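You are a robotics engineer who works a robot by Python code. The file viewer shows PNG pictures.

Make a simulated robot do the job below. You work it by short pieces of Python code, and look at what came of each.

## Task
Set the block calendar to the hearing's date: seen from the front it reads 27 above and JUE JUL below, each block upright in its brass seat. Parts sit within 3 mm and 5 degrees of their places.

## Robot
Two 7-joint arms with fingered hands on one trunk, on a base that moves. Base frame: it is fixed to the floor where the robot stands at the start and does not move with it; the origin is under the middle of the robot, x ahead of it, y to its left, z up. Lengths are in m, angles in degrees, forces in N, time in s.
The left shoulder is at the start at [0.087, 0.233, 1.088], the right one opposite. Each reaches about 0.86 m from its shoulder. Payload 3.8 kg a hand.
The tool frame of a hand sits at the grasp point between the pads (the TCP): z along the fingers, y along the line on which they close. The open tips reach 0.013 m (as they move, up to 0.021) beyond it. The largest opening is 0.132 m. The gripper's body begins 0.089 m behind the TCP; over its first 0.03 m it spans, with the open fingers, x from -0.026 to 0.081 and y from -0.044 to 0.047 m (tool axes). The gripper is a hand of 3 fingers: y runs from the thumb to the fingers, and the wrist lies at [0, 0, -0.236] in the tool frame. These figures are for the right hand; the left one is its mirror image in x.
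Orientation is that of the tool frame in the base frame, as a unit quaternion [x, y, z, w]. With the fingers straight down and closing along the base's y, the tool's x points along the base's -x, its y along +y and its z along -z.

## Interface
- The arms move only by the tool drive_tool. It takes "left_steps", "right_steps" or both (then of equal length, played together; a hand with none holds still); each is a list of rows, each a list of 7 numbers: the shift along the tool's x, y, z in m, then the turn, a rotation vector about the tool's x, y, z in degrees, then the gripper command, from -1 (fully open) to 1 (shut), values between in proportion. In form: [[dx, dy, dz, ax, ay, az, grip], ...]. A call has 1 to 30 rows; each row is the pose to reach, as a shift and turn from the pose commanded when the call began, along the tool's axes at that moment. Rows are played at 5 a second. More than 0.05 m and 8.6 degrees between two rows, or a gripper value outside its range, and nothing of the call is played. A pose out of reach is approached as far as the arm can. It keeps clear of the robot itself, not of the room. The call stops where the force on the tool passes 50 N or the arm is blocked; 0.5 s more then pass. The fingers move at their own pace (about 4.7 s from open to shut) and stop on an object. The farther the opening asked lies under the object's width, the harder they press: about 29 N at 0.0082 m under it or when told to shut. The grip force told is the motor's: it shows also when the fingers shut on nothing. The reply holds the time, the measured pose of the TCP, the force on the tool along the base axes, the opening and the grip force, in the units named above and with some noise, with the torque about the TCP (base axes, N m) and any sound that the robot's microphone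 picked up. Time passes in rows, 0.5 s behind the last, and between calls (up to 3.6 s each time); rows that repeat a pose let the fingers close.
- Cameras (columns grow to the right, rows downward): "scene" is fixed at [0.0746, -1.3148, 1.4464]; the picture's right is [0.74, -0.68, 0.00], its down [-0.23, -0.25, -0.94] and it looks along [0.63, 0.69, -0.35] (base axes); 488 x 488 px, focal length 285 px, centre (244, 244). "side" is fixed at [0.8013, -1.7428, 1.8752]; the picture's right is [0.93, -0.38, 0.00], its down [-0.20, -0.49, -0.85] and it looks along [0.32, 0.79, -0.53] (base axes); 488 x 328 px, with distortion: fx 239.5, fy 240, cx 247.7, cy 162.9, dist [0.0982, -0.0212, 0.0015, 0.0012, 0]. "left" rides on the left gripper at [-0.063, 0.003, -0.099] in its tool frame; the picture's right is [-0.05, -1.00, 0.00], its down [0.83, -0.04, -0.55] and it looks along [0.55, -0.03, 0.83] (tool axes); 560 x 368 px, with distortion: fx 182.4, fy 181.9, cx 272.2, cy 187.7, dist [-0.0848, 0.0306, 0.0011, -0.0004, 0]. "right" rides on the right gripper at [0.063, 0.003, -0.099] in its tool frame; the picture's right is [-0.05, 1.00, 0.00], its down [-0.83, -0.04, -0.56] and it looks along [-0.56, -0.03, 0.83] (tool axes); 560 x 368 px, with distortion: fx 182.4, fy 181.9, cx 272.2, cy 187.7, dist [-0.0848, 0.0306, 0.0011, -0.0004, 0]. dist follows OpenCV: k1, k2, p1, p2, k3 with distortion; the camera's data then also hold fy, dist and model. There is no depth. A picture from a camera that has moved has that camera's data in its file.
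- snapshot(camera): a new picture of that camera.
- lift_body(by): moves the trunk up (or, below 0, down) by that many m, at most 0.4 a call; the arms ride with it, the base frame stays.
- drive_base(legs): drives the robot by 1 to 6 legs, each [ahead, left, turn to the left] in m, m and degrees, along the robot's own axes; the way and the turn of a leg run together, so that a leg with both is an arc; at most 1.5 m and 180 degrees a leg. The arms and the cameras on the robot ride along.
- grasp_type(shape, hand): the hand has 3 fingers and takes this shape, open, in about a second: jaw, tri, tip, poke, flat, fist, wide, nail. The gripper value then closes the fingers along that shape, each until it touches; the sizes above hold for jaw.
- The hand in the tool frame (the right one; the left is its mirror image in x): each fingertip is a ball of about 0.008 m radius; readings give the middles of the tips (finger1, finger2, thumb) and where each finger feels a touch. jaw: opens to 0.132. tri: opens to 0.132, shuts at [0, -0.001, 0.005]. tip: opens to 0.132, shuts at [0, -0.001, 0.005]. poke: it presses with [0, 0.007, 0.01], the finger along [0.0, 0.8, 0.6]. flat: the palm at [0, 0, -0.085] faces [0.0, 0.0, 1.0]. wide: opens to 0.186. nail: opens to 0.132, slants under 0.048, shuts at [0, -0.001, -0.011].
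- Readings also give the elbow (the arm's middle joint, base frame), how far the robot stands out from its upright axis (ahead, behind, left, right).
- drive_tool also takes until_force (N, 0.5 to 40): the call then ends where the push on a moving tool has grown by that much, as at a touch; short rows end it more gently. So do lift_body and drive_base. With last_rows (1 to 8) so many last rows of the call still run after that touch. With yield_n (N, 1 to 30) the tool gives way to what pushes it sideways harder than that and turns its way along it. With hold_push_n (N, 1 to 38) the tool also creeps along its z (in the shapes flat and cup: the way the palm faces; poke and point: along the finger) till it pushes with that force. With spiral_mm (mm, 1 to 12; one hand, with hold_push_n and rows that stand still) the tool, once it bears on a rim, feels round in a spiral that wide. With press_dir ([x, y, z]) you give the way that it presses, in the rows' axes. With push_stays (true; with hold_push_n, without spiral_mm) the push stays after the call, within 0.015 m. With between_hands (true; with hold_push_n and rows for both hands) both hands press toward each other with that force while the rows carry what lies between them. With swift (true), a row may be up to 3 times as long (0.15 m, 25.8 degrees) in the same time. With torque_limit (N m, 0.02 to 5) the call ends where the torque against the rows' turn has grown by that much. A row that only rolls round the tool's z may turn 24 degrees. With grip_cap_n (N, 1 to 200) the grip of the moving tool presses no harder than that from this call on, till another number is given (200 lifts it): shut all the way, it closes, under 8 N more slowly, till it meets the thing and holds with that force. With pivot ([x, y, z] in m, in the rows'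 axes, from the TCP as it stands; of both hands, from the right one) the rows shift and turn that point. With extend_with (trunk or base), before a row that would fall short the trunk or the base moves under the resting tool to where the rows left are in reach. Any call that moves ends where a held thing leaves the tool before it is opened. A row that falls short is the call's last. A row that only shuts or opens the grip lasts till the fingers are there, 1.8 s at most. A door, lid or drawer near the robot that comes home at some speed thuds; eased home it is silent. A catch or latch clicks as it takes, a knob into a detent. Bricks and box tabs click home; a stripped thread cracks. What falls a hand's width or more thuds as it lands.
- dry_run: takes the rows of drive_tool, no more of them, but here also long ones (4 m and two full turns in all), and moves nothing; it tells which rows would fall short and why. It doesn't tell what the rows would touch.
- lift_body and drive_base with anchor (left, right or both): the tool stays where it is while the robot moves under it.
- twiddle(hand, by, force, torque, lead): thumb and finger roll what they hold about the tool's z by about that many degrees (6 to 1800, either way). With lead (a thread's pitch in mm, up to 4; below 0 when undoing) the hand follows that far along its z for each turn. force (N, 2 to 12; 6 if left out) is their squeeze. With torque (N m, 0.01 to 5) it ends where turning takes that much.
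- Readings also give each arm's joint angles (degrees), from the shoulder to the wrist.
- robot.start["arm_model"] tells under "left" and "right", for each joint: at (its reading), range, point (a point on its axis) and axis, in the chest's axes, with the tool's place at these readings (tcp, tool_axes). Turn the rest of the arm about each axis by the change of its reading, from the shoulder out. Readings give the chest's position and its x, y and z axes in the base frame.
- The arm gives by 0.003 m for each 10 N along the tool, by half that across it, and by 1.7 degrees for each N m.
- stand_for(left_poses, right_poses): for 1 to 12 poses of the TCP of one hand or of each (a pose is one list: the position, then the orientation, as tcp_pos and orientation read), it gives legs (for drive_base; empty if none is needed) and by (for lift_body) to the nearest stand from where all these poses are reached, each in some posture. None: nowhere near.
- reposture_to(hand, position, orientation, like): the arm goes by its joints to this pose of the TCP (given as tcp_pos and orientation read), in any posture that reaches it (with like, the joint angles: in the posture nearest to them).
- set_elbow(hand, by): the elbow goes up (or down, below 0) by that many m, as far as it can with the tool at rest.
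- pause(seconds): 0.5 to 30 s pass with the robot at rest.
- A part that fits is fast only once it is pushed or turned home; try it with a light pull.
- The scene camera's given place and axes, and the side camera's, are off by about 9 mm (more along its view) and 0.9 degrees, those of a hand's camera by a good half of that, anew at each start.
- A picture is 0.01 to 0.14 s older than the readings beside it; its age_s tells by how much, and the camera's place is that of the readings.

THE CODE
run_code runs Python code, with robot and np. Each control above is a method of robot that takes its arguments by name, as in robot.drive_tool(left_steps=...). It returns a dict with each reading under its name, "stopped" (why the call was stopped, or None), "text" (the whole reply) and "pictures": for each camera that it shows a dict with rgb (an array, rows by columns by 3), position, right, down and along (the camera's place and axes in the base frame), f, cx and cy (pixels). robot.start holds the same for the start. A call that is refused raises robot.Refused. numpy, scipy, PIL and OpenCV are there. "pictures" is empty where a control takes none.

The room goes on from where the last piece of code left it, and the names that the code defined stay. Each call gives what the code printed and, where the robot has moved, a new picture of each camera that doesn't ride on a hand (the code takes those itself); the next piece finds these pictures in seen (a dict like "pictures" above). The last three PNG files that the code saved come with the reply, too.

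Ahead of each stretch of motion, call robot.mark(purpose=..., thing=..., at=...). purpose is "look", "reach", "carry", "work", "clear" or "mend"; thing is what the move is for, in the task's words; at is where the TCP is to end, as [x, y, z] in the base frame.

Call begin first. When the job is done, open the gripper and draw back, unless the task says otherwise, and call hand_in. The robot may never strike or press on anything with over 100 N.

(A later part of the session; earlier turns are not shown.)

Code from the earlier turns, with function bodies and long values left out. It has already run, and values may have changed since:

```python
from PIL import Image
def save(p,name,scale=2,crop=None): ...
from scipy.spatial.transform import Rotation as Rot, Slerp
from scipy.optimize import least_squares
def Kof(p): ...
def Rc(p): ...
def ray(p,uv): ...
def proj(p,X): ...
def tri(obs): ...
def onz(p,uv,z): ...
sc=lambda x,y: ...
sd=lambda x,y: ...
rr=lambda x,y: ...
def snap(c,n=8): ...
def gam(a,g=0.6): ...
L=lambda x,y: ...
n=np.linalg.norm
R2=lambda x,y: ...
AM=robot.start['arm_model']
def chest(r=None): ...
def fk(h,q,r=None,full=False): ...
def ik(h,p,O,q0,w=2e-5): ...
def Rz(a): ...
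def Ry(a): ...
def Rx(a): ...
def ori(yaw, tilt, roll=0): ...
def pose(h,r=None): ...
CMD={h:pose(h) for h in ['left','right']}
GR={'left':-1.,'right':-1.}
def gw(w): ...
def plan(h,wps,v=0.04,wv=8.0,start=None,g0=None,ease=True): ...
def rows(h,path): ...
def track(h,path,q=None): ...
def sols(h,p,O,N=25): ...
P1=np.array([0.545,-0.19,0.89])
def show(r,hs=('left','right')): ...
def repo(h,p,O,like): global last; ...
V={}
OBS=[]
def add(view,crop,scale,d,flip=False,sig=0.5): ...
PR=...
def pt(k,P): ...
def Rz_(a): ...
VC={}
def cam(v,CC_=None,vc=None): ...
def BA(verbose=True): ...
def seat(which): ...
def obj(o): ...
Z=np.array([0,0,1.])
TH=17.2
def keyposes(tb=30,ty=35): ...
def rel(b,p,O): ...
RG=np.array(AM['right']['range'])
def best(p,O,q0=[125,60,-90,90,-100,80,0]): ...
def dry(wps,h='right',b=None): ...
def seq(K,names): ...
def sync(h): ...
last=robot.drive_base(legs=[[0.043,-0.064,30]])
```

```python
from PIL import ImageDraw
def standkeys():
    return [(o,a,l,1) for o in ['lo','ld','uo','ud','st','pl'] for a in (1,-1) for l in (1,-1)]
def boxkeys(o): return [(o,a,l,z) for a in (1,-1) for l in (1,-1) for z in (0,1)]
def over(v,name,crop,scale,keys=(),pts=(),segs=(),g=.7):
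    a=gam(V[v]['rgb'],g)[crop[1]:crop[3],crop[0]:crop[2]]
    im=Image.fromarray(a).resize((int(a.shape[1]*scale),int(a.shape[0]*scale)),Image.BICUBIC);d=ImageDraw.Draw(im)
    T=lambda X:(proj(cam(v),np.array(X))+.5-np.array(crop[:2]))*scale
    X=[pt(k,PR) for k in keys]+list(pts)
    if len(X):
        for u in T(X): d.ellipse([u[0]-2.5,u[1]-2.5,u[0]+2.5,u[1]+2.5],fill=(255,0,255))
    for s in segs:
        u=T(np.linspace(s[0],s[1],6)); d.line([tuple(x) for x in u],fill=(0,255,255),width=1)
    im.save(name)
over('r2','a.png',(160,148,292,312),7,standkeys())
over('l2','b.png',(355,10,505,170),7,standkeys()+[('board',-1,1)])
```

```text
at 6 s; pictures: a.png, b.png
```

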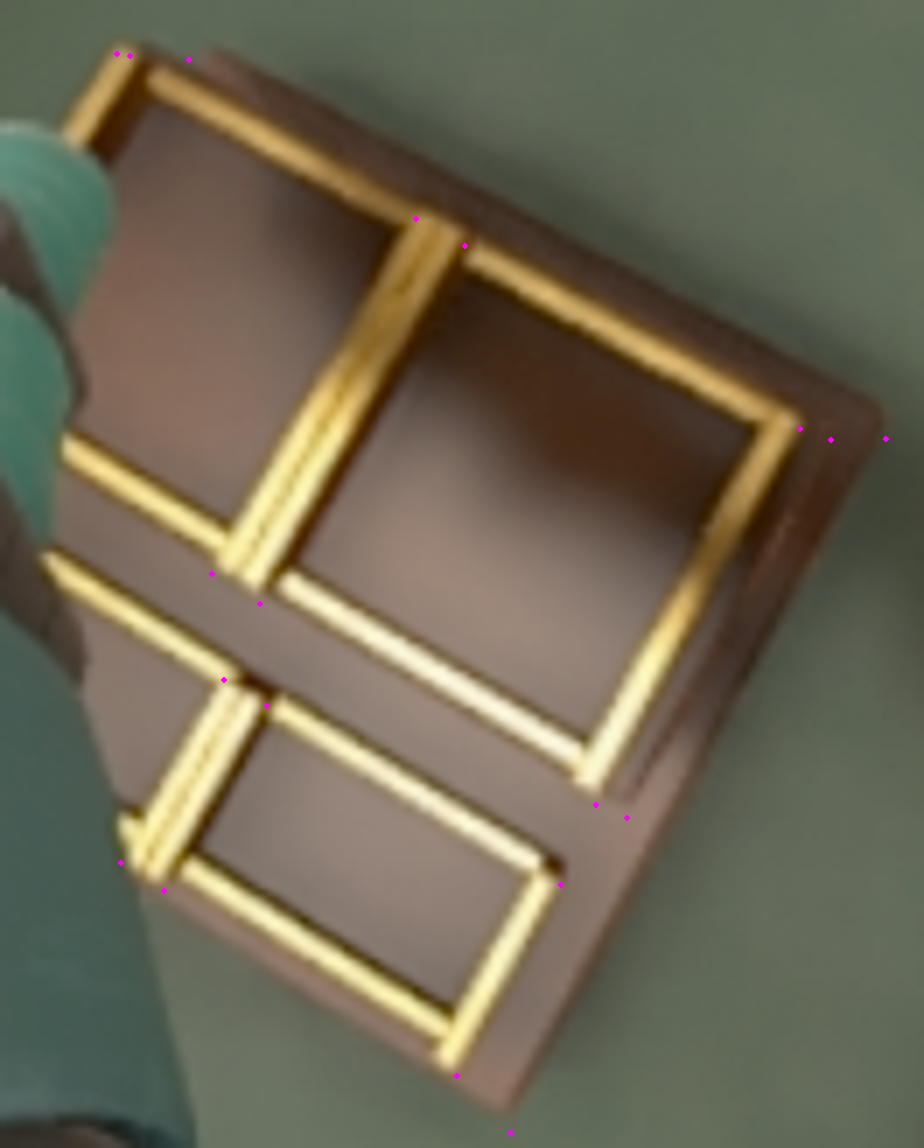

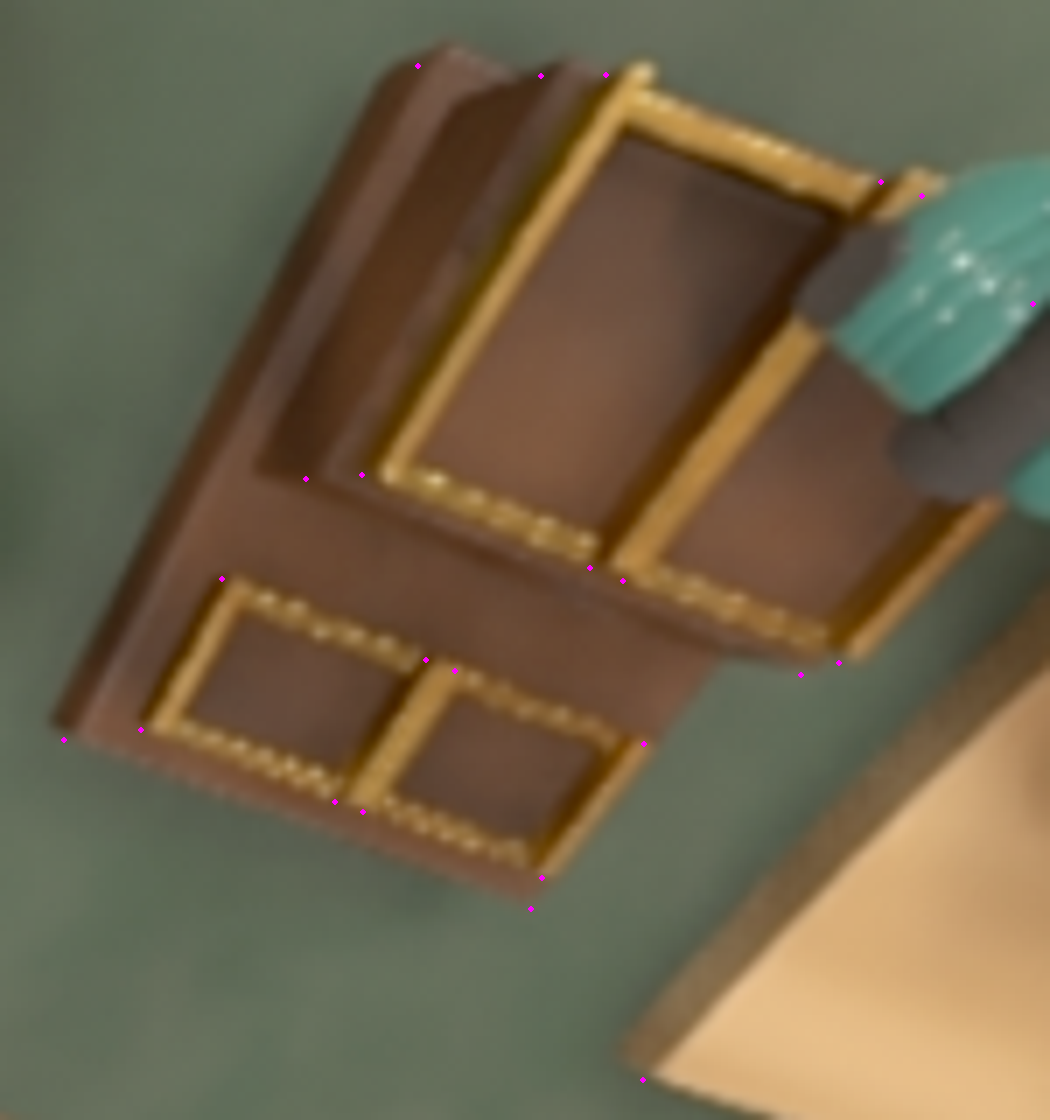

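```python
add('r2',(160,148),7,{('uo',1,1,1):(117,43),('ud',1,1,1):(420,210),('ud',1,-1,1):(463,233),('uo',1,-1,1):(802,418),('uo',-1,-1,1):(596,793),('ui',-1,-1,1):(573,780),('ud',-1,1,1):(215,565),('ud',-1,-1,1):(261,593),
('ld',1,1,1):(225,678),('ld',1,-1,1):(264,701),('ld',-1,1,1):(125,860),('ld',-1,-1,1):(163,884),('lo',1,-1,1):(558,879),('lo',-1,-1,1):(455,1070),('li',-1,-1,1):(435,1058),('pl',-1,-1,1):(507,1114),('pl',1,-1,1):(886,405),('pl',1,1,1):(215,45),('st',-1,-1,1):(627,803)})
add('l2',(355,10),7,{('uo',1,1,1):(633,60),('ui',1,1,1):(657,68),('uo',-1,1,1):(375,476),('ud',1,1,1):(912,166),('ud',-1,1,1):(607,566),('uo',-1,-1,1):(858,660),('lo',1,1,1):(230,577),('lo',-1,1,1):(147,728),('ld',1,1,1):(432,660),('ld',-1,1,1):(345,800),('lo',1,-1,1):(652,745),('lo',-1,-1,1):(548,880),('pl',1,1,1):(445,42),('pl',-1,1,1):(76,733),('pl',-1,1,0):(50,722),('st',1,1,1):(565,58),('board',-1,1):(652,1076)},sig=.6)
OBS[:]=[o for o in OBS if not(o[0]=='r1' and o[1] in [('lo',1,-1,0)])]
BA()
last=robot.grasp_type(shape='tip',hand='right');print(last['right_fingertips'],last['right_grip_width'])
p=snap('right',2);save(p,'r.png',2)
```

```text
rms 0.3870532881065826 [('r1', ('lo', 1, -1, 1), array([-1.4,  0.2])), ('r1', ('lo', -1, -1, 0), array([1.2, 0.5])), ('r1', ('st', -1, -1, 0), array([2. , 0.4])), ('r1', ('pl', -1, -1, 1), array([-1.3, -0.6]))]
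bx=0.6615(0.0015) by=-0.1957(0.0007) byaw=16.5898(0.1926) bz=0.8125(0.0028) bw=0.1702(0.0007) bd=0.1099(0.0006) cube=0.0435(0.0003) bl=0.0435(0.0004) bs=0.0210(0.0003) white_x=0.6686(0.0015) white_y=-0.1464(0.0009) white_yaw=-13.7239(0.4476) yellow_x=0.6932(0.0019) yellow_y=-0.3053(0.0008) yellow_yaw=0.1809(0.4719) black_x=0.6296(0.0013) black_y=-0.0801(0.0010) black_yaw=14.2217(0.6178) blue_x=0.7007(0.0017) blue_y=-0.2190(0.0008) blue_yaw=12.4810(0.6655) sx=0.5173(0.0009) sy=0.0716(0.0007) syaw=17.0599(0.1448) zb=0.8142(0.0027) Lo=0.0524(0.0002) Do=0.0148(0.0001) t=0.0037(0.0003) hs=0.0090(0.0004) hf=0.0040(0.0200) dm=0.0036(0.0001) au=0.0602(0.0002) zu=0.8383(0.0027) Du=0.0259(0.0001) Lu=0.0523(0.0002) hu=0.0088(0.0003) stf=0.0326(0.0004) stb=0.0873(0.0005) stw=0.0559(0.0004) pf=-0.0212(0.0003) pb=0.0934(0.0004) pw=0.0615(0.0003) zt=0.7994(0.0028)
{'r': array([ 0.0028,  0.0031,  0.0011,  0.0015, -0.0032,  0.001 ]), 'l': array([ 0.0008, -0.0022, -0.0045, -0.0014, -0.0015,  0.0057])} [0.0008 0.0011 0.0025 0.002  0.0018 0.0023 0.0012 0.002  0.0019 0.004  0.0031 0.0033]
[[0.0123, 0.0741, 0.0045], [-0.012, 0.074, 0.0047], [0.0005, -0.0756, 0.003]] 0.132
at 7 s; pictures: scene, side, r.png
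```

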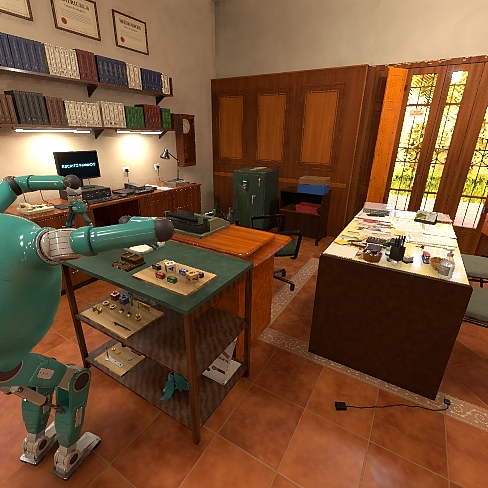

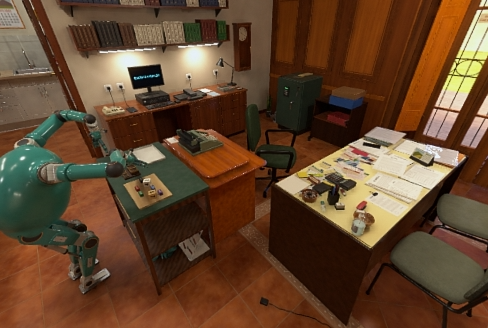

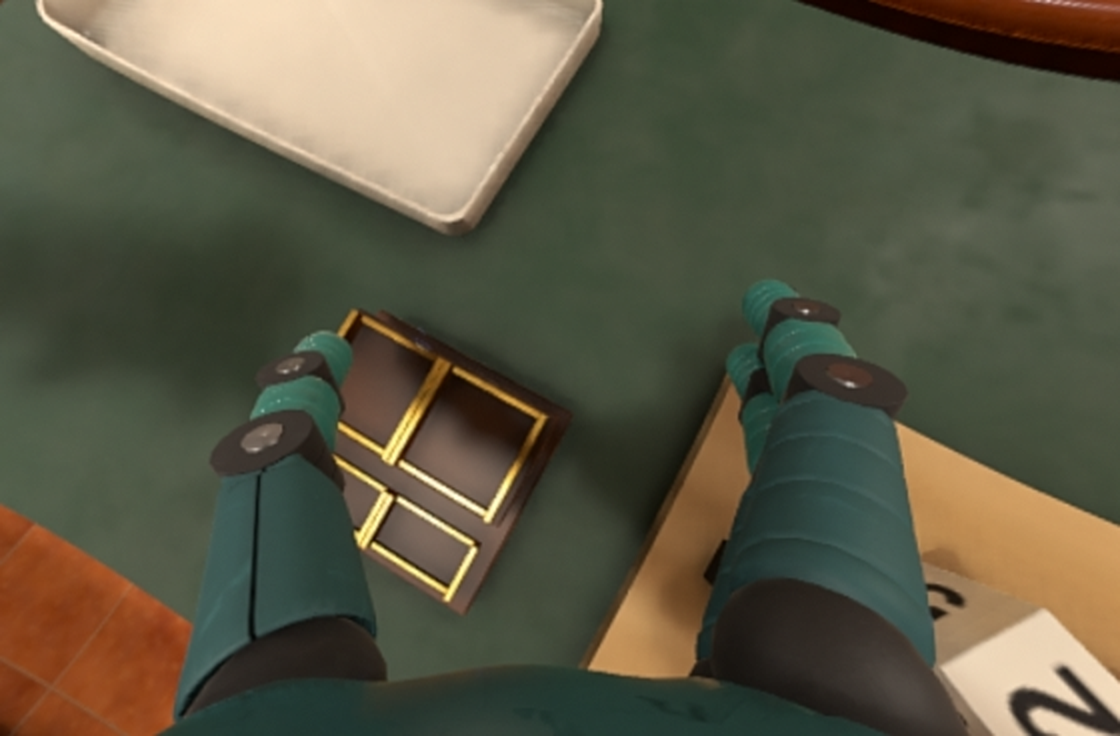

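```python
def go(wps,h='right',v=0.04,wv=8.0,hold=0,check=True,**kw):
    global last
    path=plan(h,wps,v,wv); path+= [path[-1]]*hold
    for i in range(0,len(path),30):
        ch=path[i:i+30]; rw=rows(h,ch)
        if check:
            t=robot.dry_run(**{h+'_steps':rw})['text']
            if 'every row is in reach' not in t: print('NOT MOVED',i,t); return None
        last=robot.drive_tool(**{h+'_steps':rw},**kw)
        GR[h]=ch[-1][2]
        if last['stopped']: sync(h); break
        CMD[h]=(ch[-1][0],ch[-1][1])
    show(last,[h]); print('tips',last[h+'_fingertips'],[l for l in last['text'].split('\n') if 'touch' in l or 'sound' in l or 'hear' in l])
    return last
LEAN=22
Ok=ori(PR['black_yaw']+90,LEAN,0)
Gk=obj('black')+Z*0.0145      # middle between the tips' centres
pre=Gk-Ok[:,2]*0.055
robot.mark(purpose='reach',thing='JUE block',at=(Gk-Ok[:,2]*.006).tolist())
last=robot.grasp_type(shape='jaw',hand='right')
p0,O0=CMD['right'];Om=Slerp([0,1],Rot.from_matrix([O0,Ok]))(.6).as_matrix()
r=go([(np.array([.625,-.035,.905]),Om,gw(.06)),(pre,Ok,gw(.04))],hold=2)
V['r3']=snap('right');V['l3']=snap('left')
over('r3','r.png',(0,0,560,368),2.5,boxkeys('black')+boxkeys('white')+standkeys());save(V['l3'],'l.png',2)
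```

```text
t 11.7 stopped: None
right [ 0.6367 -0.0997  0.8782] dp [2.0333 0.4202 0.244 ] drot [ 0.18 -0.03 -0.33] F [0.6, -0.5, 0.6] w 0.0403 gf 0.1 q [85.9, 102.7, -63.7, 109.1, -62.6, 64.7, 40.2]
tips [[0.0122, 0.0278, 0.0049], [-0.0126, 0.0283, 0.0041], [0.0003, -0.0283, 0.0048]] []
at 12 s; pictures: scene, side, r.png, l.png
```

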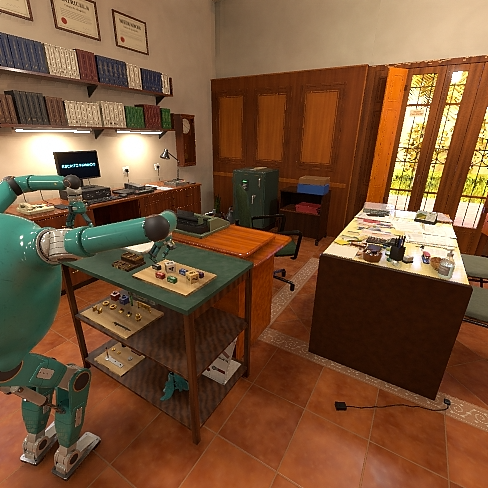

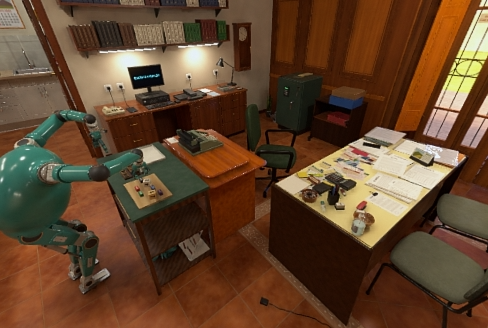

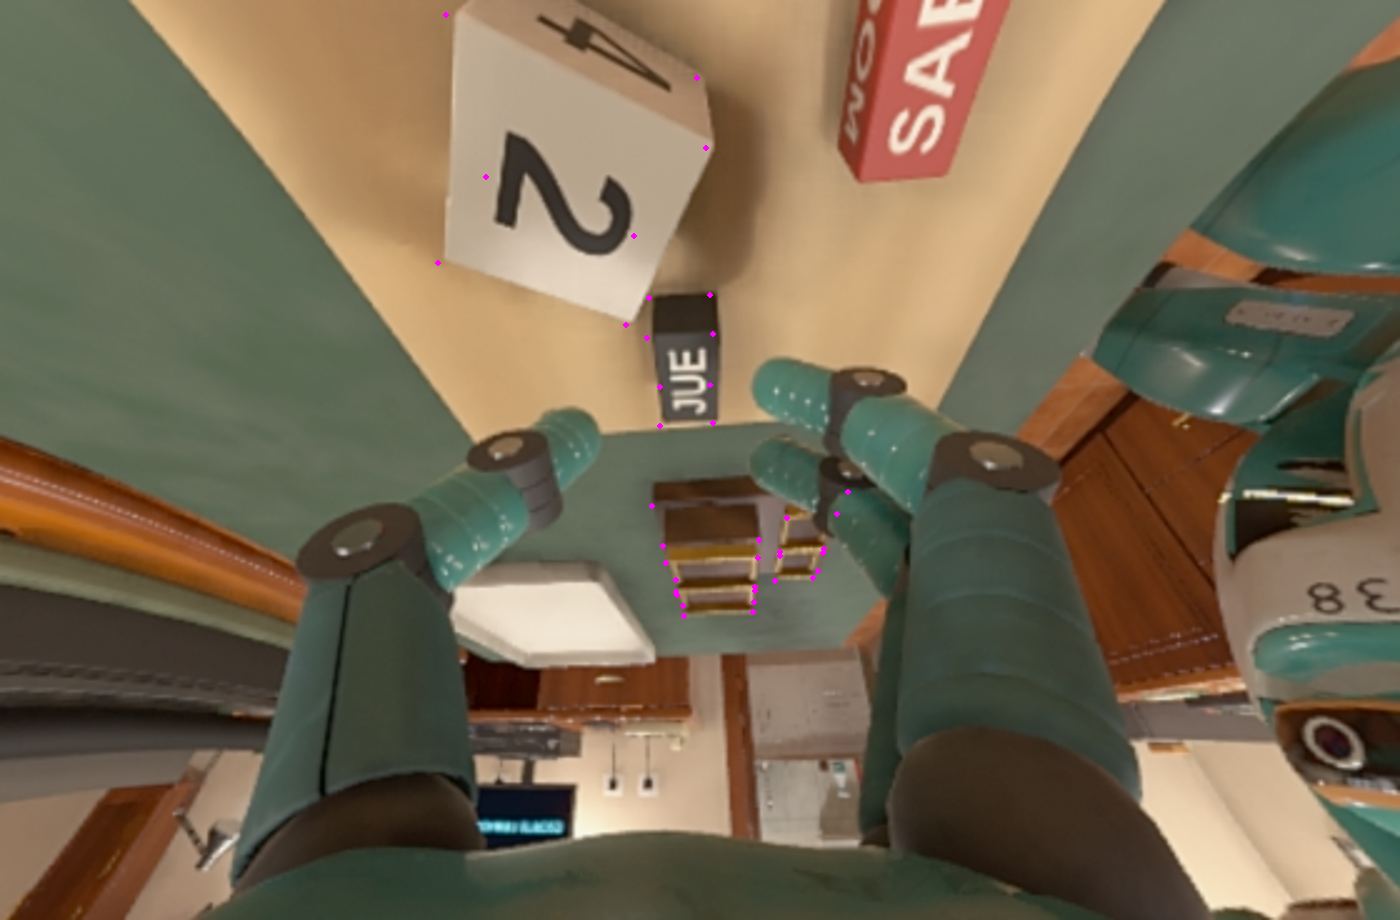

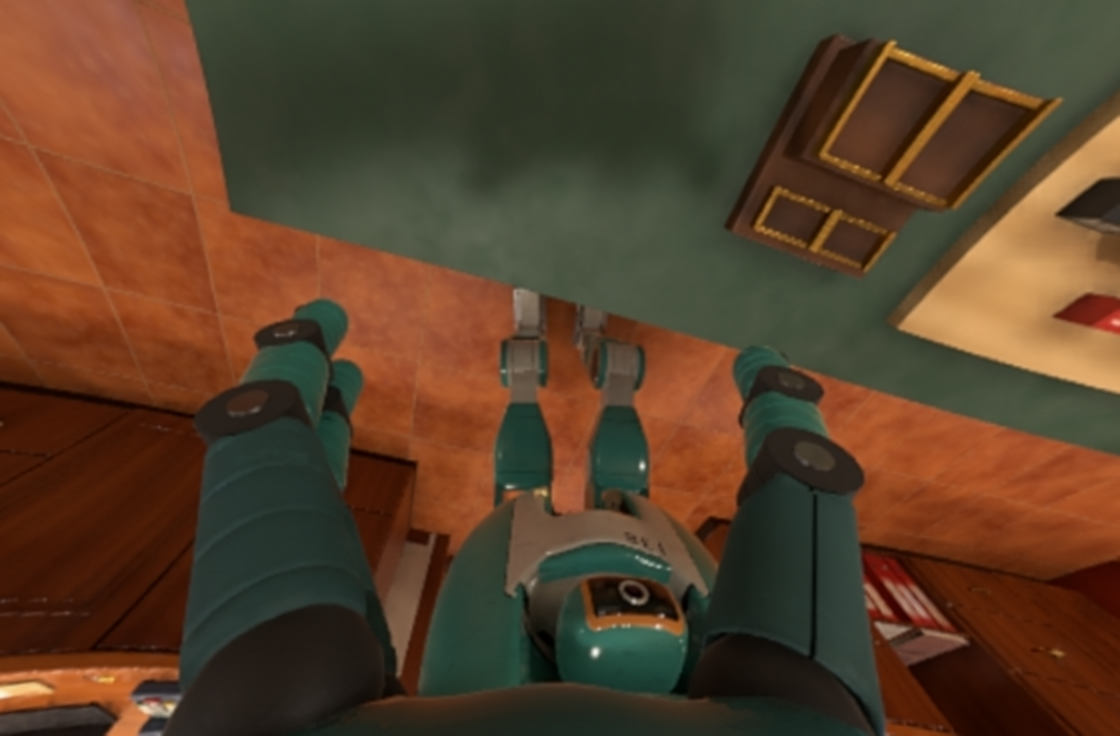

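```python
TP={}   # tool pose belonging to each view
def toolof(v):
    p=V[v]; R=Rc(p)@RCT.T; return p['position']-R@PCT,R
p_,O_=pose('right',robot.start); RCT=O_.T@Rc(V['r0']); PCT=O_.T@(V['r0']['position']-p_); print(PCT,RCT)
p_,O_=pose('right'); print(O_.T@(V['r3']['position']-p_),O_.T@Rc(V['r3']))
def tipsil(v,tips,r=.008):
    p,O=toolof(v); c=cam(v)['position']; out=[]
    for t_ in tips:
        X=p+O@np.array(t_); d=(X-c)/n(X-c); e1=np.cross(d,[0,0,1]);e1/=n(e1);e2=np.cross(d,e1)
        out+=[X+r*(np.cos(a)*e1+np.sin(a)*e2) for a in np.linspace(0,2*np.pi,16)]+[X]
    return out
TIPS3=last['right_fingertips']
over('r3','a.png',(195,105,345,215),8,boxkeys('black'),pts=tipsil('r3',TIPS3))
over('r3','b.png',(165,0,305,140),8,boxkeys('white'))
over('r3','c.png',(250,180,345,255),12,standkeys())
```

```text
[ 0.0595  0.0029 -0.099 ] [[-0.0526 -0.8297 -0.5558]
 [ 0.9986 -0.0439 -0.0289]
 [-0.0004 -0.5565  0.8308]]
[ 0.0648  0.0025 -0.1004] [[-0.0507 -0.8304 -0.5549]
 [ 0.9987 -0.0427 -0.0274]
 [-0.001  -0.5555  0.8315]]
at 12 s; pictures: a.png, b.png, c.png
```

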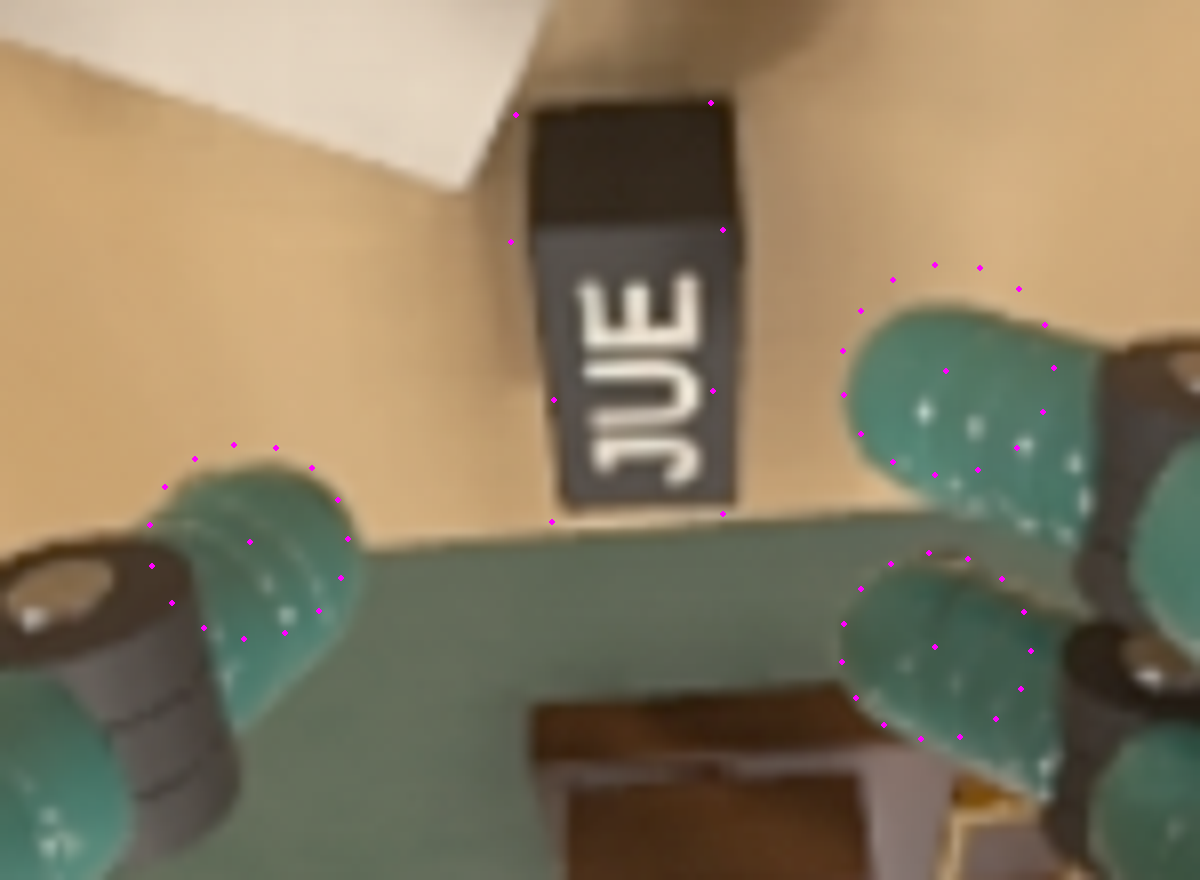

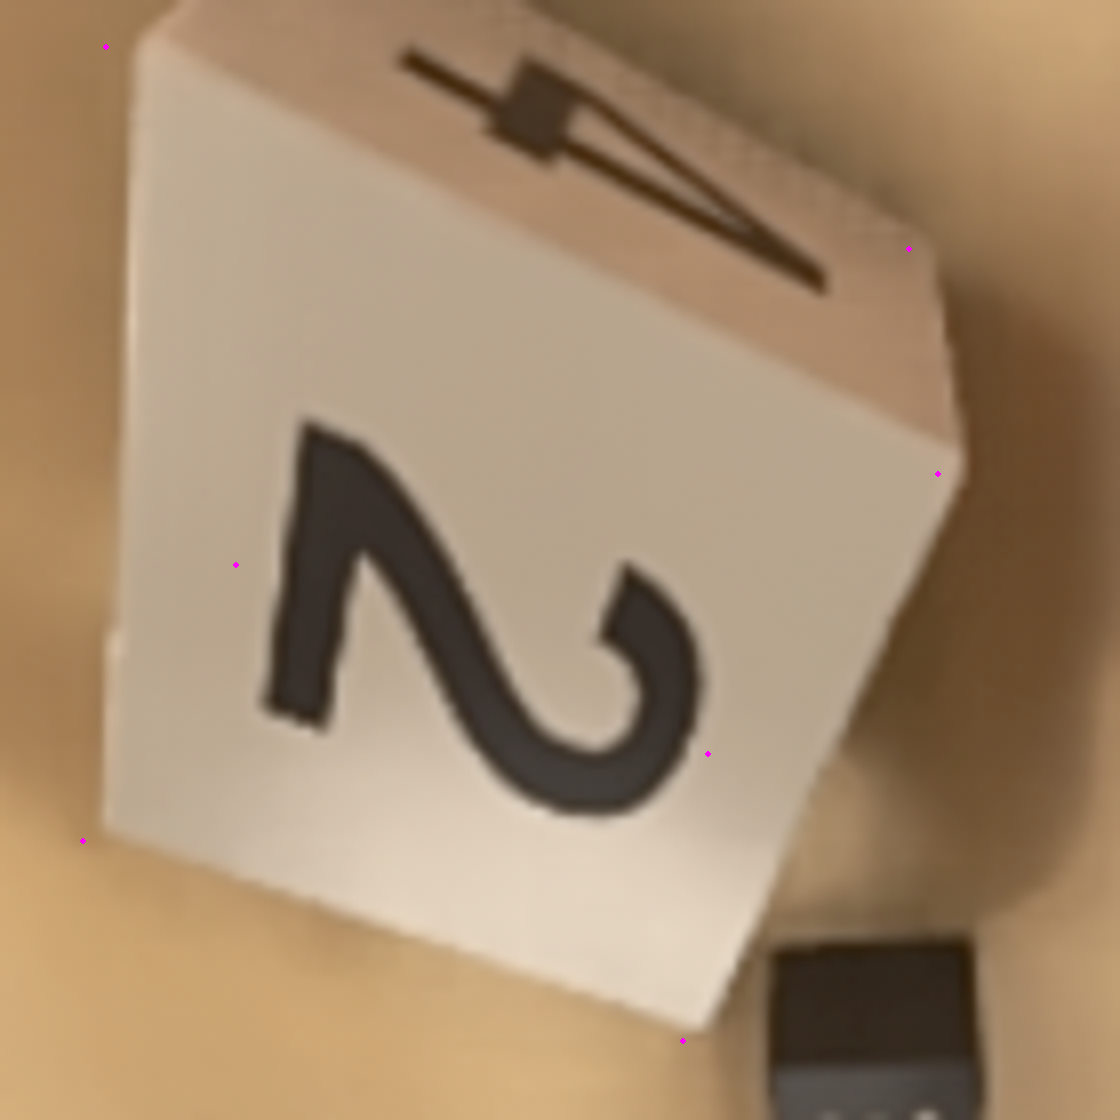

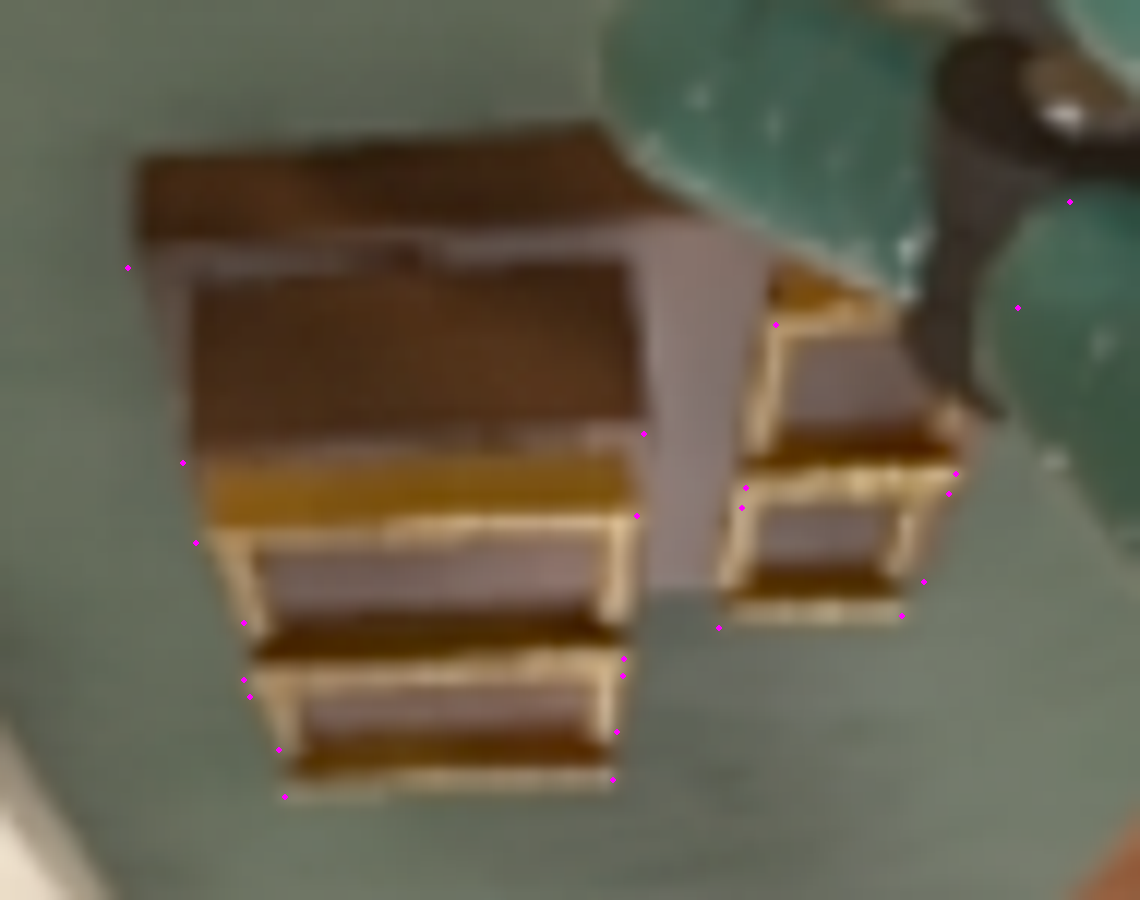

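```python
PCT=np.array([.063,.003,-.099])
for v,t_ in [('r0',[0.2977,-0.2218,1.1172]),('r1',[0.5447,-0.1906,0.8911]),('r2',[0.6233,0.0619,0.8893]),('r3',last['right_tcp_pos'])]: print(v,toolof(v)[0],(toolof(v)[0]-t_)*1000)
print('cmd',P1,pre, 'fk',fk('right',last['right_joint angles'])[0])
print([robot.snapshot(camera='right')['pictures']['right']['position'] for i in range(3)])
add('r3',(195,105),8,{('black',1,-1,0):(533,105),('black',-1,-1,0):(733,92),('black',-1,-1,1):(745,218),('black',1,-1,1):(530,230),('black',1,1,1):(563,513),('black',-1,1,1):(737,504)},sig=.4)
add('r3',(165,0),8,{('white',1,-1,1):(138,35),('white',-1,-1,1):(967,463),('white',-1,-1,0):(932,242),('white',1,1,1):(103,828),('white',-1,1,1):(704,1035)})
add('r3',(250,180),12,{('pl',1,-1,0):(138,160),('pl',1,-1,1):(135,245),('st',1,-1,0):(193,285),('st',1,-1,1):(192,448),('st',-1,-1,0):(632,258),('st',-1,-1,1):(648,420),('uo',1,-1,1):(208,530),('uo',-1,-1,1):(637,508),('uo',1,1,1):(290,797),('uo',-1,1,1):(614,782),('lo',1,-1,1):(772,315),('lo',1,1,1):(725,622),('lo',-1,1,1):(903,615),('ud',1,-1,1):(252,670),('ud',-1,-1,1):(625,650),('ld',1,-1,1):(745,480),('ld',-1,-1,1):(955,467)})
BA(); print({k:(v*1000).round(1) for k,v in VC.items()})
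over('r3','a.png',(195,105,345,215),8,boxkeys('black'),pts=tipsil('r3',TIPS3))
over('r1','b.png',(130,125,420,205),4.5,pts=tipsil('r1',robot.start['right_fingertips']))
def intool(v,uv,x):
    o,d=ray(cam(v),uv);p,O=toolof(v);o=O.T@(o-p);d=O.T@d;return o+d*(x-o[0])/d[0]
for nm,uv,x in [('f dip',(868,377),.0122+.0095),('f pip',(996,455),.0122+.011),('t dip',(505,447),.0105),('t pip',(357,538),.012)]: print(nm,intool('r3',np.array(uv)/2.5-.5,x))
for nm,uv,x in [('f dip',(1007,386),.0122+.0095),('f pip',(1060,467),.0122+.011),('t dip',(365,459),.0105),('t pip',(327,546),.012)]: print(nm,intool('r1',np.array(uv)/2.5-.5,x))
```

```text
r0 [ 0.3012 -0.2219  1.1172] [ 3.5 -0.1  0. ]
r1 [ 0.5445 -0.1912  0.8899] [-0.1667 -0.6474 -1.2053]
r2 [0.6248 0.0596 0.8909] [ 1.4916 -2.2846  1.5771]
r3 [ 0.6376 -0.1018  0.8787] [ 0.8718 -2.0772  0.4754]
cmd [ 0.545 -0.19   0.89 ] [ 0.6347 -0.1001  0.878 ] fk [ 0.6368 -0.1001  0.8777]
[array([ 0.6577, -0.1953,  0.9467]), array([ 0.6577, -0.1953,  0.9467]), array([ 0.6577, -0.1953,  0.9467])]
rms 0.38559574086895837 [('r1', ('lo', 1, -1, 1), array([-1.3,  0.2])), ('r1', ('st', -1, -1, 0), array([1.8, 0.4])), ('r1', ('pl', -1, -1, 1), array([-1.3, -0.7])), ('r3', ('pl', 1, -1, 1), array([-0. ,  1.2]))]
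bx=0.6605(0.0007) by=-0.1954(0.0007) byaw=16.5585(0.1630) bz=0.8127(0.0011) bw=0.1697(0.0006) bd=0.1096(0.0005) cube=0.0433(0.0002) bl=0.0433(0.0003) bs=0.0210(0.0002) white_x=0.6674(0.0005) white_y=-0.1463(0.0007) white_yaw=-13.6561(0.2247) yellow_x=0.6920(0.0009) yellow_y=-0.3047(0.0008) yellow_yaw=0.1707(0.4608) black_x=0.6283(0.0004) black_y=-0.0809(0.0008) black_yaw=13.8596(0.3539) blue_x=0.6993(0.0008) blue_y=-0.2188(0.0008) blue_yaw=12.5110(0.6638) sx=0.5169(0.0004) sy=0.0715(0.0006) syaw=17.0546(0.1302) zb=0.8137(0.0011) Lo=0.0523(0.0002) Do=0.0148(0.0001) t=0.0037(0.0002) hs=0.0088(0.0004) hf=0.0040(0.0200) dm=0.0036(0.0001) au=0.0601(0.0002) zu=0.8375(0.0011) Du=0.0259(0.0001) Lu=0.0523(0.0002) hu=0.0089(0.0003) stf=0.0325(0.0003) stb=0.0870(0.0004) stw=0.0557(0.0004) pf=-0.0212(0.0003) pb=0.0932(0.0003) pw=0.0615(0.0003) zt=0.7989(0.0011)
{'r': array([ 0.0023,  0.0039,  0.0017,  0.0029, -0.0019,  0.0006]), 'l': array([ 0.0007, -0.0026, -0.0035, -0.0023, -0.001 ,  0.006 ])} [0.0006 0.0005 0.001  0.0013 0.0014 0.002  0.0012 0.0012 0.0012 0.004  0.003  0.0032]
{'l0': array([ 0. , -0.1, -0.1,  0.3,  0.1,  0.2]), 'r0': array([ 0. , -0.1, -0. ,  0.3,  0.3, -0. ]), 'r1': array([ 0. , -0. , -0. , -0.2, -0.5,  0.3]), 'l2': array([-0. ,  0. ,  0.1, -0.4, -0.1, -0.1]), 'r2': array([-0. ,  0. ,  0.2,  0.1,  0. ,  0.1]), 'r3': array([-0. ,  0.1, -0.1, -0.2,  0.1, -0.4])}
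f dip [ 0.0217  0.0413 -0.0126]
f pip [ 0.0232  0.0482 -0.0461]
t dip [ 0.0105 -0.0364 -0.0151]
t pip [ 0.012  -0.0514 -0.0456]
f dip [ 0.0217  0.0667 -0.0193]
f pip [ 0.0232  0.0552 -0.0496]
t dip [ 0.0105 -0.0683 -0.0168]
t pip [ 0.012  -0.0558 -0.0471]
at 12 s; pictures: a.png, b.png
```

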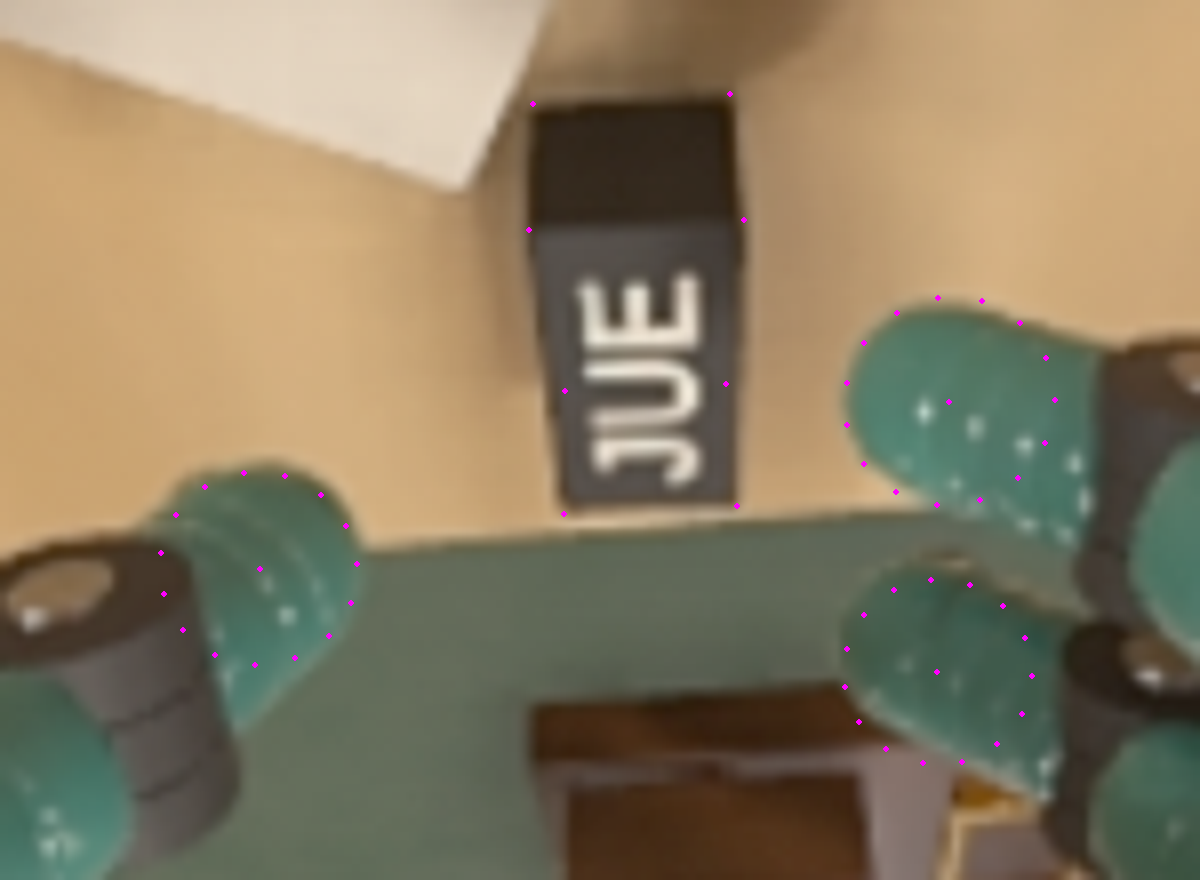

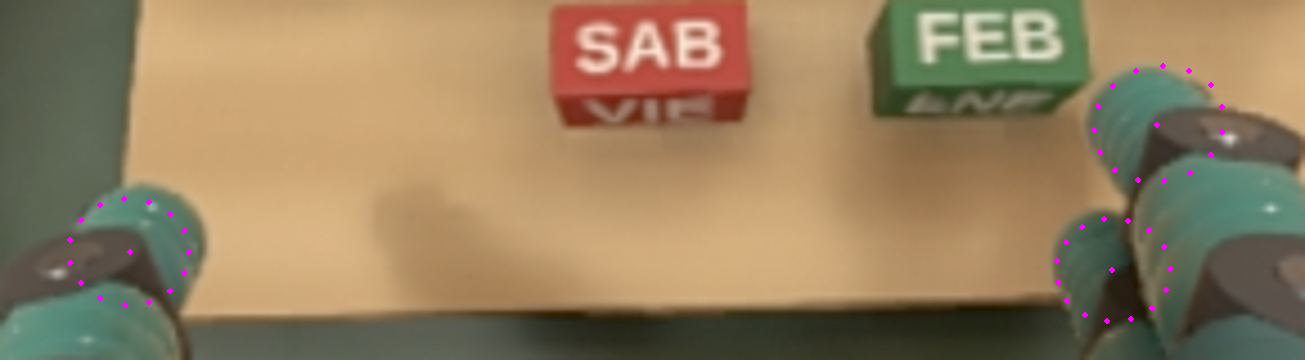

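```python
def truepose(h='right'):
    p=robot.snapshot(camera=h)['pictures'][h]
    if h=='right': R=Rc(p)@RCT.T; return p['position']-R@PCT,R
    R=Rc(p)@RCL.T; return p['position']-R@(PCT*[-1,1,1]),R
RCL=np.diag([-1,1,1])@RCT@np.diag([-1,1,1]); print(RCL); RCL=pose('left',robot.start)[1].T@Rc(V['l0']);print(RCL)
def sync(h): CMD[h]=truepose(h)
sync('right');sync('left')
for o,q in {'red':[(631,316),(739,312),(742,361),(631,365)],'green':[(820,310),(925,308),(931,357),(822,360)],'purple':[(956,94),(1053,88),(1061,127),(961,133)]}.items():
    Q=np.array([onz(cam('r1'),np.array(u)/2.5-.5,PR['bz']+.021) for u in q]);c=Q.mean(0);d=Q[0]+Q[3]-Q[1]-Q[2]
    globals()[o.upper()]=(c[0],c[1],np.degrees(np.arctan2(-d[0],d[1])));print(o,globals()[o.upper()])
BAR=np.array([.0105,.0216,.0105]);CUBE=np.ones(3)*.0216
def spt(a,l,z): return np.array([PR['sx'],PR['sy'],0])+Rz_(PR['syaw'])@[a,l,z]
def mkboxes():
    P=PR;B={};Rs=Rz_(P['syaw'])
    B['table']=(np.array([.66,0.05,P['zt']-.02]),Rs,np.array([.25,.6,.02]))
    B['board']=(np.array([P['bx'],P['by'],P['bz']-.01]),Rz_(P['byaw']),np.array([P['bd'],P['bw'],.01]))
    for o in ['white','yellow','black','blue']:
        d=CUBE if o in('white','yellow') else BAR; B[o]=(obj(o)+Z*d[2],Rz_(P[o+'_yaw']),d)
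    for o,c in [('red',RED),('green',GREEN),('purple',PURPLE)]: B[o]=(np.array([c[0],c[1],P['bz']+.0105]),Rz_(c[2]),BAR)
    B['plate']=(spt((P['pf']+P['pb'])/2,0,P['zb']-.01),Rs,np.array([(P['pb']-P['pf'])/2,P['pw'],.01]))
    B['step']=(spt((P['stf']+P['stb'])/2,0,P['zu']-.015),Rs,np.array([(P['stb']-P['stf'])/2,P['stw'],.015]))
    for nm,a0,D,z in [('l',0,P['Do'],P['zb']),('u',P['au'],P['Du'],P['zu'])]:
        for s in (1,-1):
            B[f'{nm}fw{s}']=(spt(a0+s*(D-.00175),0,z+.002),Rs,np.array([.00175,.052,.002]))
            B[f'{nm}sw{s}']=(spt(a0,s*.0505,z+.0045),Rs,np.array([D,.0018,.0045]))
        B[nm+'div']=(spt(a0,0,z+.0045),Rs,np.array([D,.0036,.0045]))
    return B
BOX=mkboxes()
def handsph(w):
    k=(w-.04)/.02; S_=[]
    f=[(w/2+.008,.0047,.008),(.0413+.0065*k,-.0126-.002*k,.0098),(.0485+.0015*k,-.046,.012),(.03,-.1,.014)]
    t=[(-w/2-.0088,.0045,.0088),(-.0364-.0068*k,-.0151-.0007*k,.0108),(-.0514-.001*k,-.0456,.013),(-.03,-.1,.015)]
    for x,ch in [(.0122,f),(-.0122,f),(0,t)]:
        for a,b in zip(ch,ch[1:]):
            for s in np.linspace(0,1,8): y=np.array(a)*(1-s)+np.array(b)*s; S_.append([x,*y])
    for x in np.linspace(-.028,.081,9):
        for y in np.linspace(-.046,.046,7):
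            for z in (-.087,-.105,-.12,-.138): S_.append([x,y*(1 if x<.03 else .6),z,0])
    for z in np.linspace(-.15,-.24,6): S_.append([0,0,z,.042])
    return np.array(S_)
def clear(p,O,w,skip=(),top=3):
    H=handsph(w);X=p+H[:,:3]@O.T;out=[]
    for k,(c,R,d) in BOX.items():
        if k in skip: continue
        q=abs((X-c)@R)-d; ds=n(np.maximum(q,0),axis=1)+np.minimum(q.max(1),0)-H[:,3]; out.append((round(float(ds.min()*1000),1),k))
    return sorted(out)[:top]
TZ=.0046
for lean in (22,25):
  for off in (0,.003,.006):
    Ok=ori(PR['black_yaw']+90,lean,0);G=obj('black')+Z*.0148-Rz_(PR['black_yaw'])[:,1]*off
    print(lean,off,clear(G-Ok[:,2]*TZ,Ok,.032,['black']),clear(G-Ok[:,2]*TZ,Ok,.02,['black']))
def bestw(p,O): 
    q,e,m=best(p,O); return q.round(0),round(m)
for xy in [(.56,-.075),(.58,-.068),(.60,-.06)]:
  for f1 in (85,95,105,115):
    o=[]
    for f in (f1,f1-90):
        O=ori(f,68,180);p=np.array([*xy,PR['bz']+.026])-O[:,2]*TZ;o.append((clear(p,O,.035,['black','board'],1),bestw(p,O)))
    print(xy,f1,o)
```

```text
[[-0.0526  0.8297  0.5558]
 [-0.9986 -0.0439 -0.0289]
 [ 0.0004 -0.5565  0.8308]]
[[-0.0507  0.8314  0.5533]
 [-0.9987 -0.0423 -0.028 ]
 [ 0.0002 -0.554   0.8325]]
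red (np.float64(0.5983106724223736), np.float64(-0.17755182907663428), np.float64(16.686248993496488))
green (np.float64(0.6197522906136854), np.float64(-0.24963010040113526), np.float64(16.980335357181))
purple (np.float64(0.7408138333020514), np.float64(-0.28694941242131033), np.float64(17.684109145515396))
22 0 [(2.1, 'board'), (15.9, 'table'), (27.5, 'white')] [(2.1, 'board'), (15.9, 'table'), (27.5, 'white')]
22 0.003 [(2.1, 'board'), (15.9, 'table'), (26.2, 'white')] [(2.1, 'board'), (15.9, 'table'), (25.3, 'white')]
22 0.006 [(2.1, 'board'), (15.9, 'table'), (23.6, 'white')] [(2.1, 'board'), (15.9, 'table'), (22.7, 'white')]
25 0 [(1.6, 'board'), (15.3, 'table'), (23.1, 'white')] [(1.6, 'board'), (15.3, 'table'), (23.1, 'white')]
25 0.003 [(1.6, 'board'), (15.3, 'table'), (24.5, 'white')] [(1.6, 'board'), (15.3, 'table'), (23.7, 'white')]
25 0.006 [(1.6, 'board'), (15.3, 'table'), (21.9, 'white')] [(1.6, 'board'), (15.3, 'table'), (21.0, 'white')]
(0.56, -0.075) 85 [([(8.7, 'red')], (array([  -2.,  118.,  -22.,  124., -122.,  -37.,  -75.]), 20)), ([(20.4, 'table')], (array([ 133.,   30., -144.,  146., -130.,  109.,  100.]), -2))]
(0.56, -0.075) 95 [([(11.0, 'red')], (array([  18.,  110.,  -34.,  117., -154.,  -38.,  -49.]), 10)), ([(20.4, 'table')], (array([ 130.,   35., -149.,  151., -147.,  115.,   95.]), -7))]
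(0.56, -0.075) 105 [([(12.1, 'white')], (array([ 120.,  104., -138.,  109., -165.,  -49.,  -46.]), -1)), ([(20.4, 'table')], (array([ 126.,   42., -155.,  154., -169.,  119.,   84.]), -10))]
(0.56, -0.075) 115 [([(-2.1, 'white')], (array([ 124.,   97., -143.,  101., -166.,  -59.,  -47.]), -2)), ([(20.4, 'table')], (array([   6.,  -23.,   15.,  155., -170.,   63., -116.]), -11))]
(0.58, -0.068) 85 [([(12.6, 'red')], (array([ -14.,  115.,   -5.,  119., -128.,  -34.,  -67.]), 25)), ([(20.4, 'table')], (array([ 132.,   36., -142.,  144., -135.,  109.,   92.]), 0))]
(0.58, -0.068) 95 [([(7.3, 'white')], (array([ 107.,  107., -124.,  114., -157.,  -39.,  -48.]), 7)), ([(20.4, 'table')], (array([ 128.,   43., -146.,  149., -154.,  114.,   84.]), -5))]
(0.58, -0.068) 105 [([(-4.3, 'white')], (array([ 120.,  101., -138.,  105., -162.,  -51.,  -46.]), 2)), ([(20.4, 'table')], (array([ 129.,   46., -154.,  151., -171.,  113.,   79.]), -7))]
(0.58, -0.068) 115 [([(-10.1, 'white')], (array([ 123.,   93., -142.,   97., -164.,  -61.,  -47.]), 0)), ([(20.4, 'table')], (array([  12.,  -23.,   19.,  152., -171.,   65., -116.]), -8))]
(0.6, -0.06) 85 [([(-2.7, 'white')], (array([  69.,  109.,  -85.,  119., -143.,  -30.,  -56.]), 21)), ([(20.4, 'table')], (array([ 131.,   42., -140.,  141., -139.,  108.,   85.]), 3))]
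(0.6, -0.06) 95 [([(-10.2, 'white')], (array([ 112.,  104., -129.,  110., -156.,  -41.,  -47.]), 8)), ([(20.4, 'table')], (array([ 128.,   49., -143.,  146., -158.,  111.,   76.]), -2))]
(0.6, -0.06) 105 [([(-11.2, 'white')], (array([ 119.,   97., -137.,  101., -160.,  -53.,  -46.]), 4)), ([(20.4, 'table')], (array([ 131.,   50., -154.,  148., -173.,  107.,   75.]), -9))]
(0.6, -0.06) 115 [([(-8.8, 'white')], (array([ 121.,   90., -140.,   92., -162.,  -64.,  -46.]), 2)), ([(20.4, 'table')], (array([  18.,  -23.,   22.,  149., -171.,   67., -117.]), -7))]
at 12 s; pictures: none, as the robot has not moved
```

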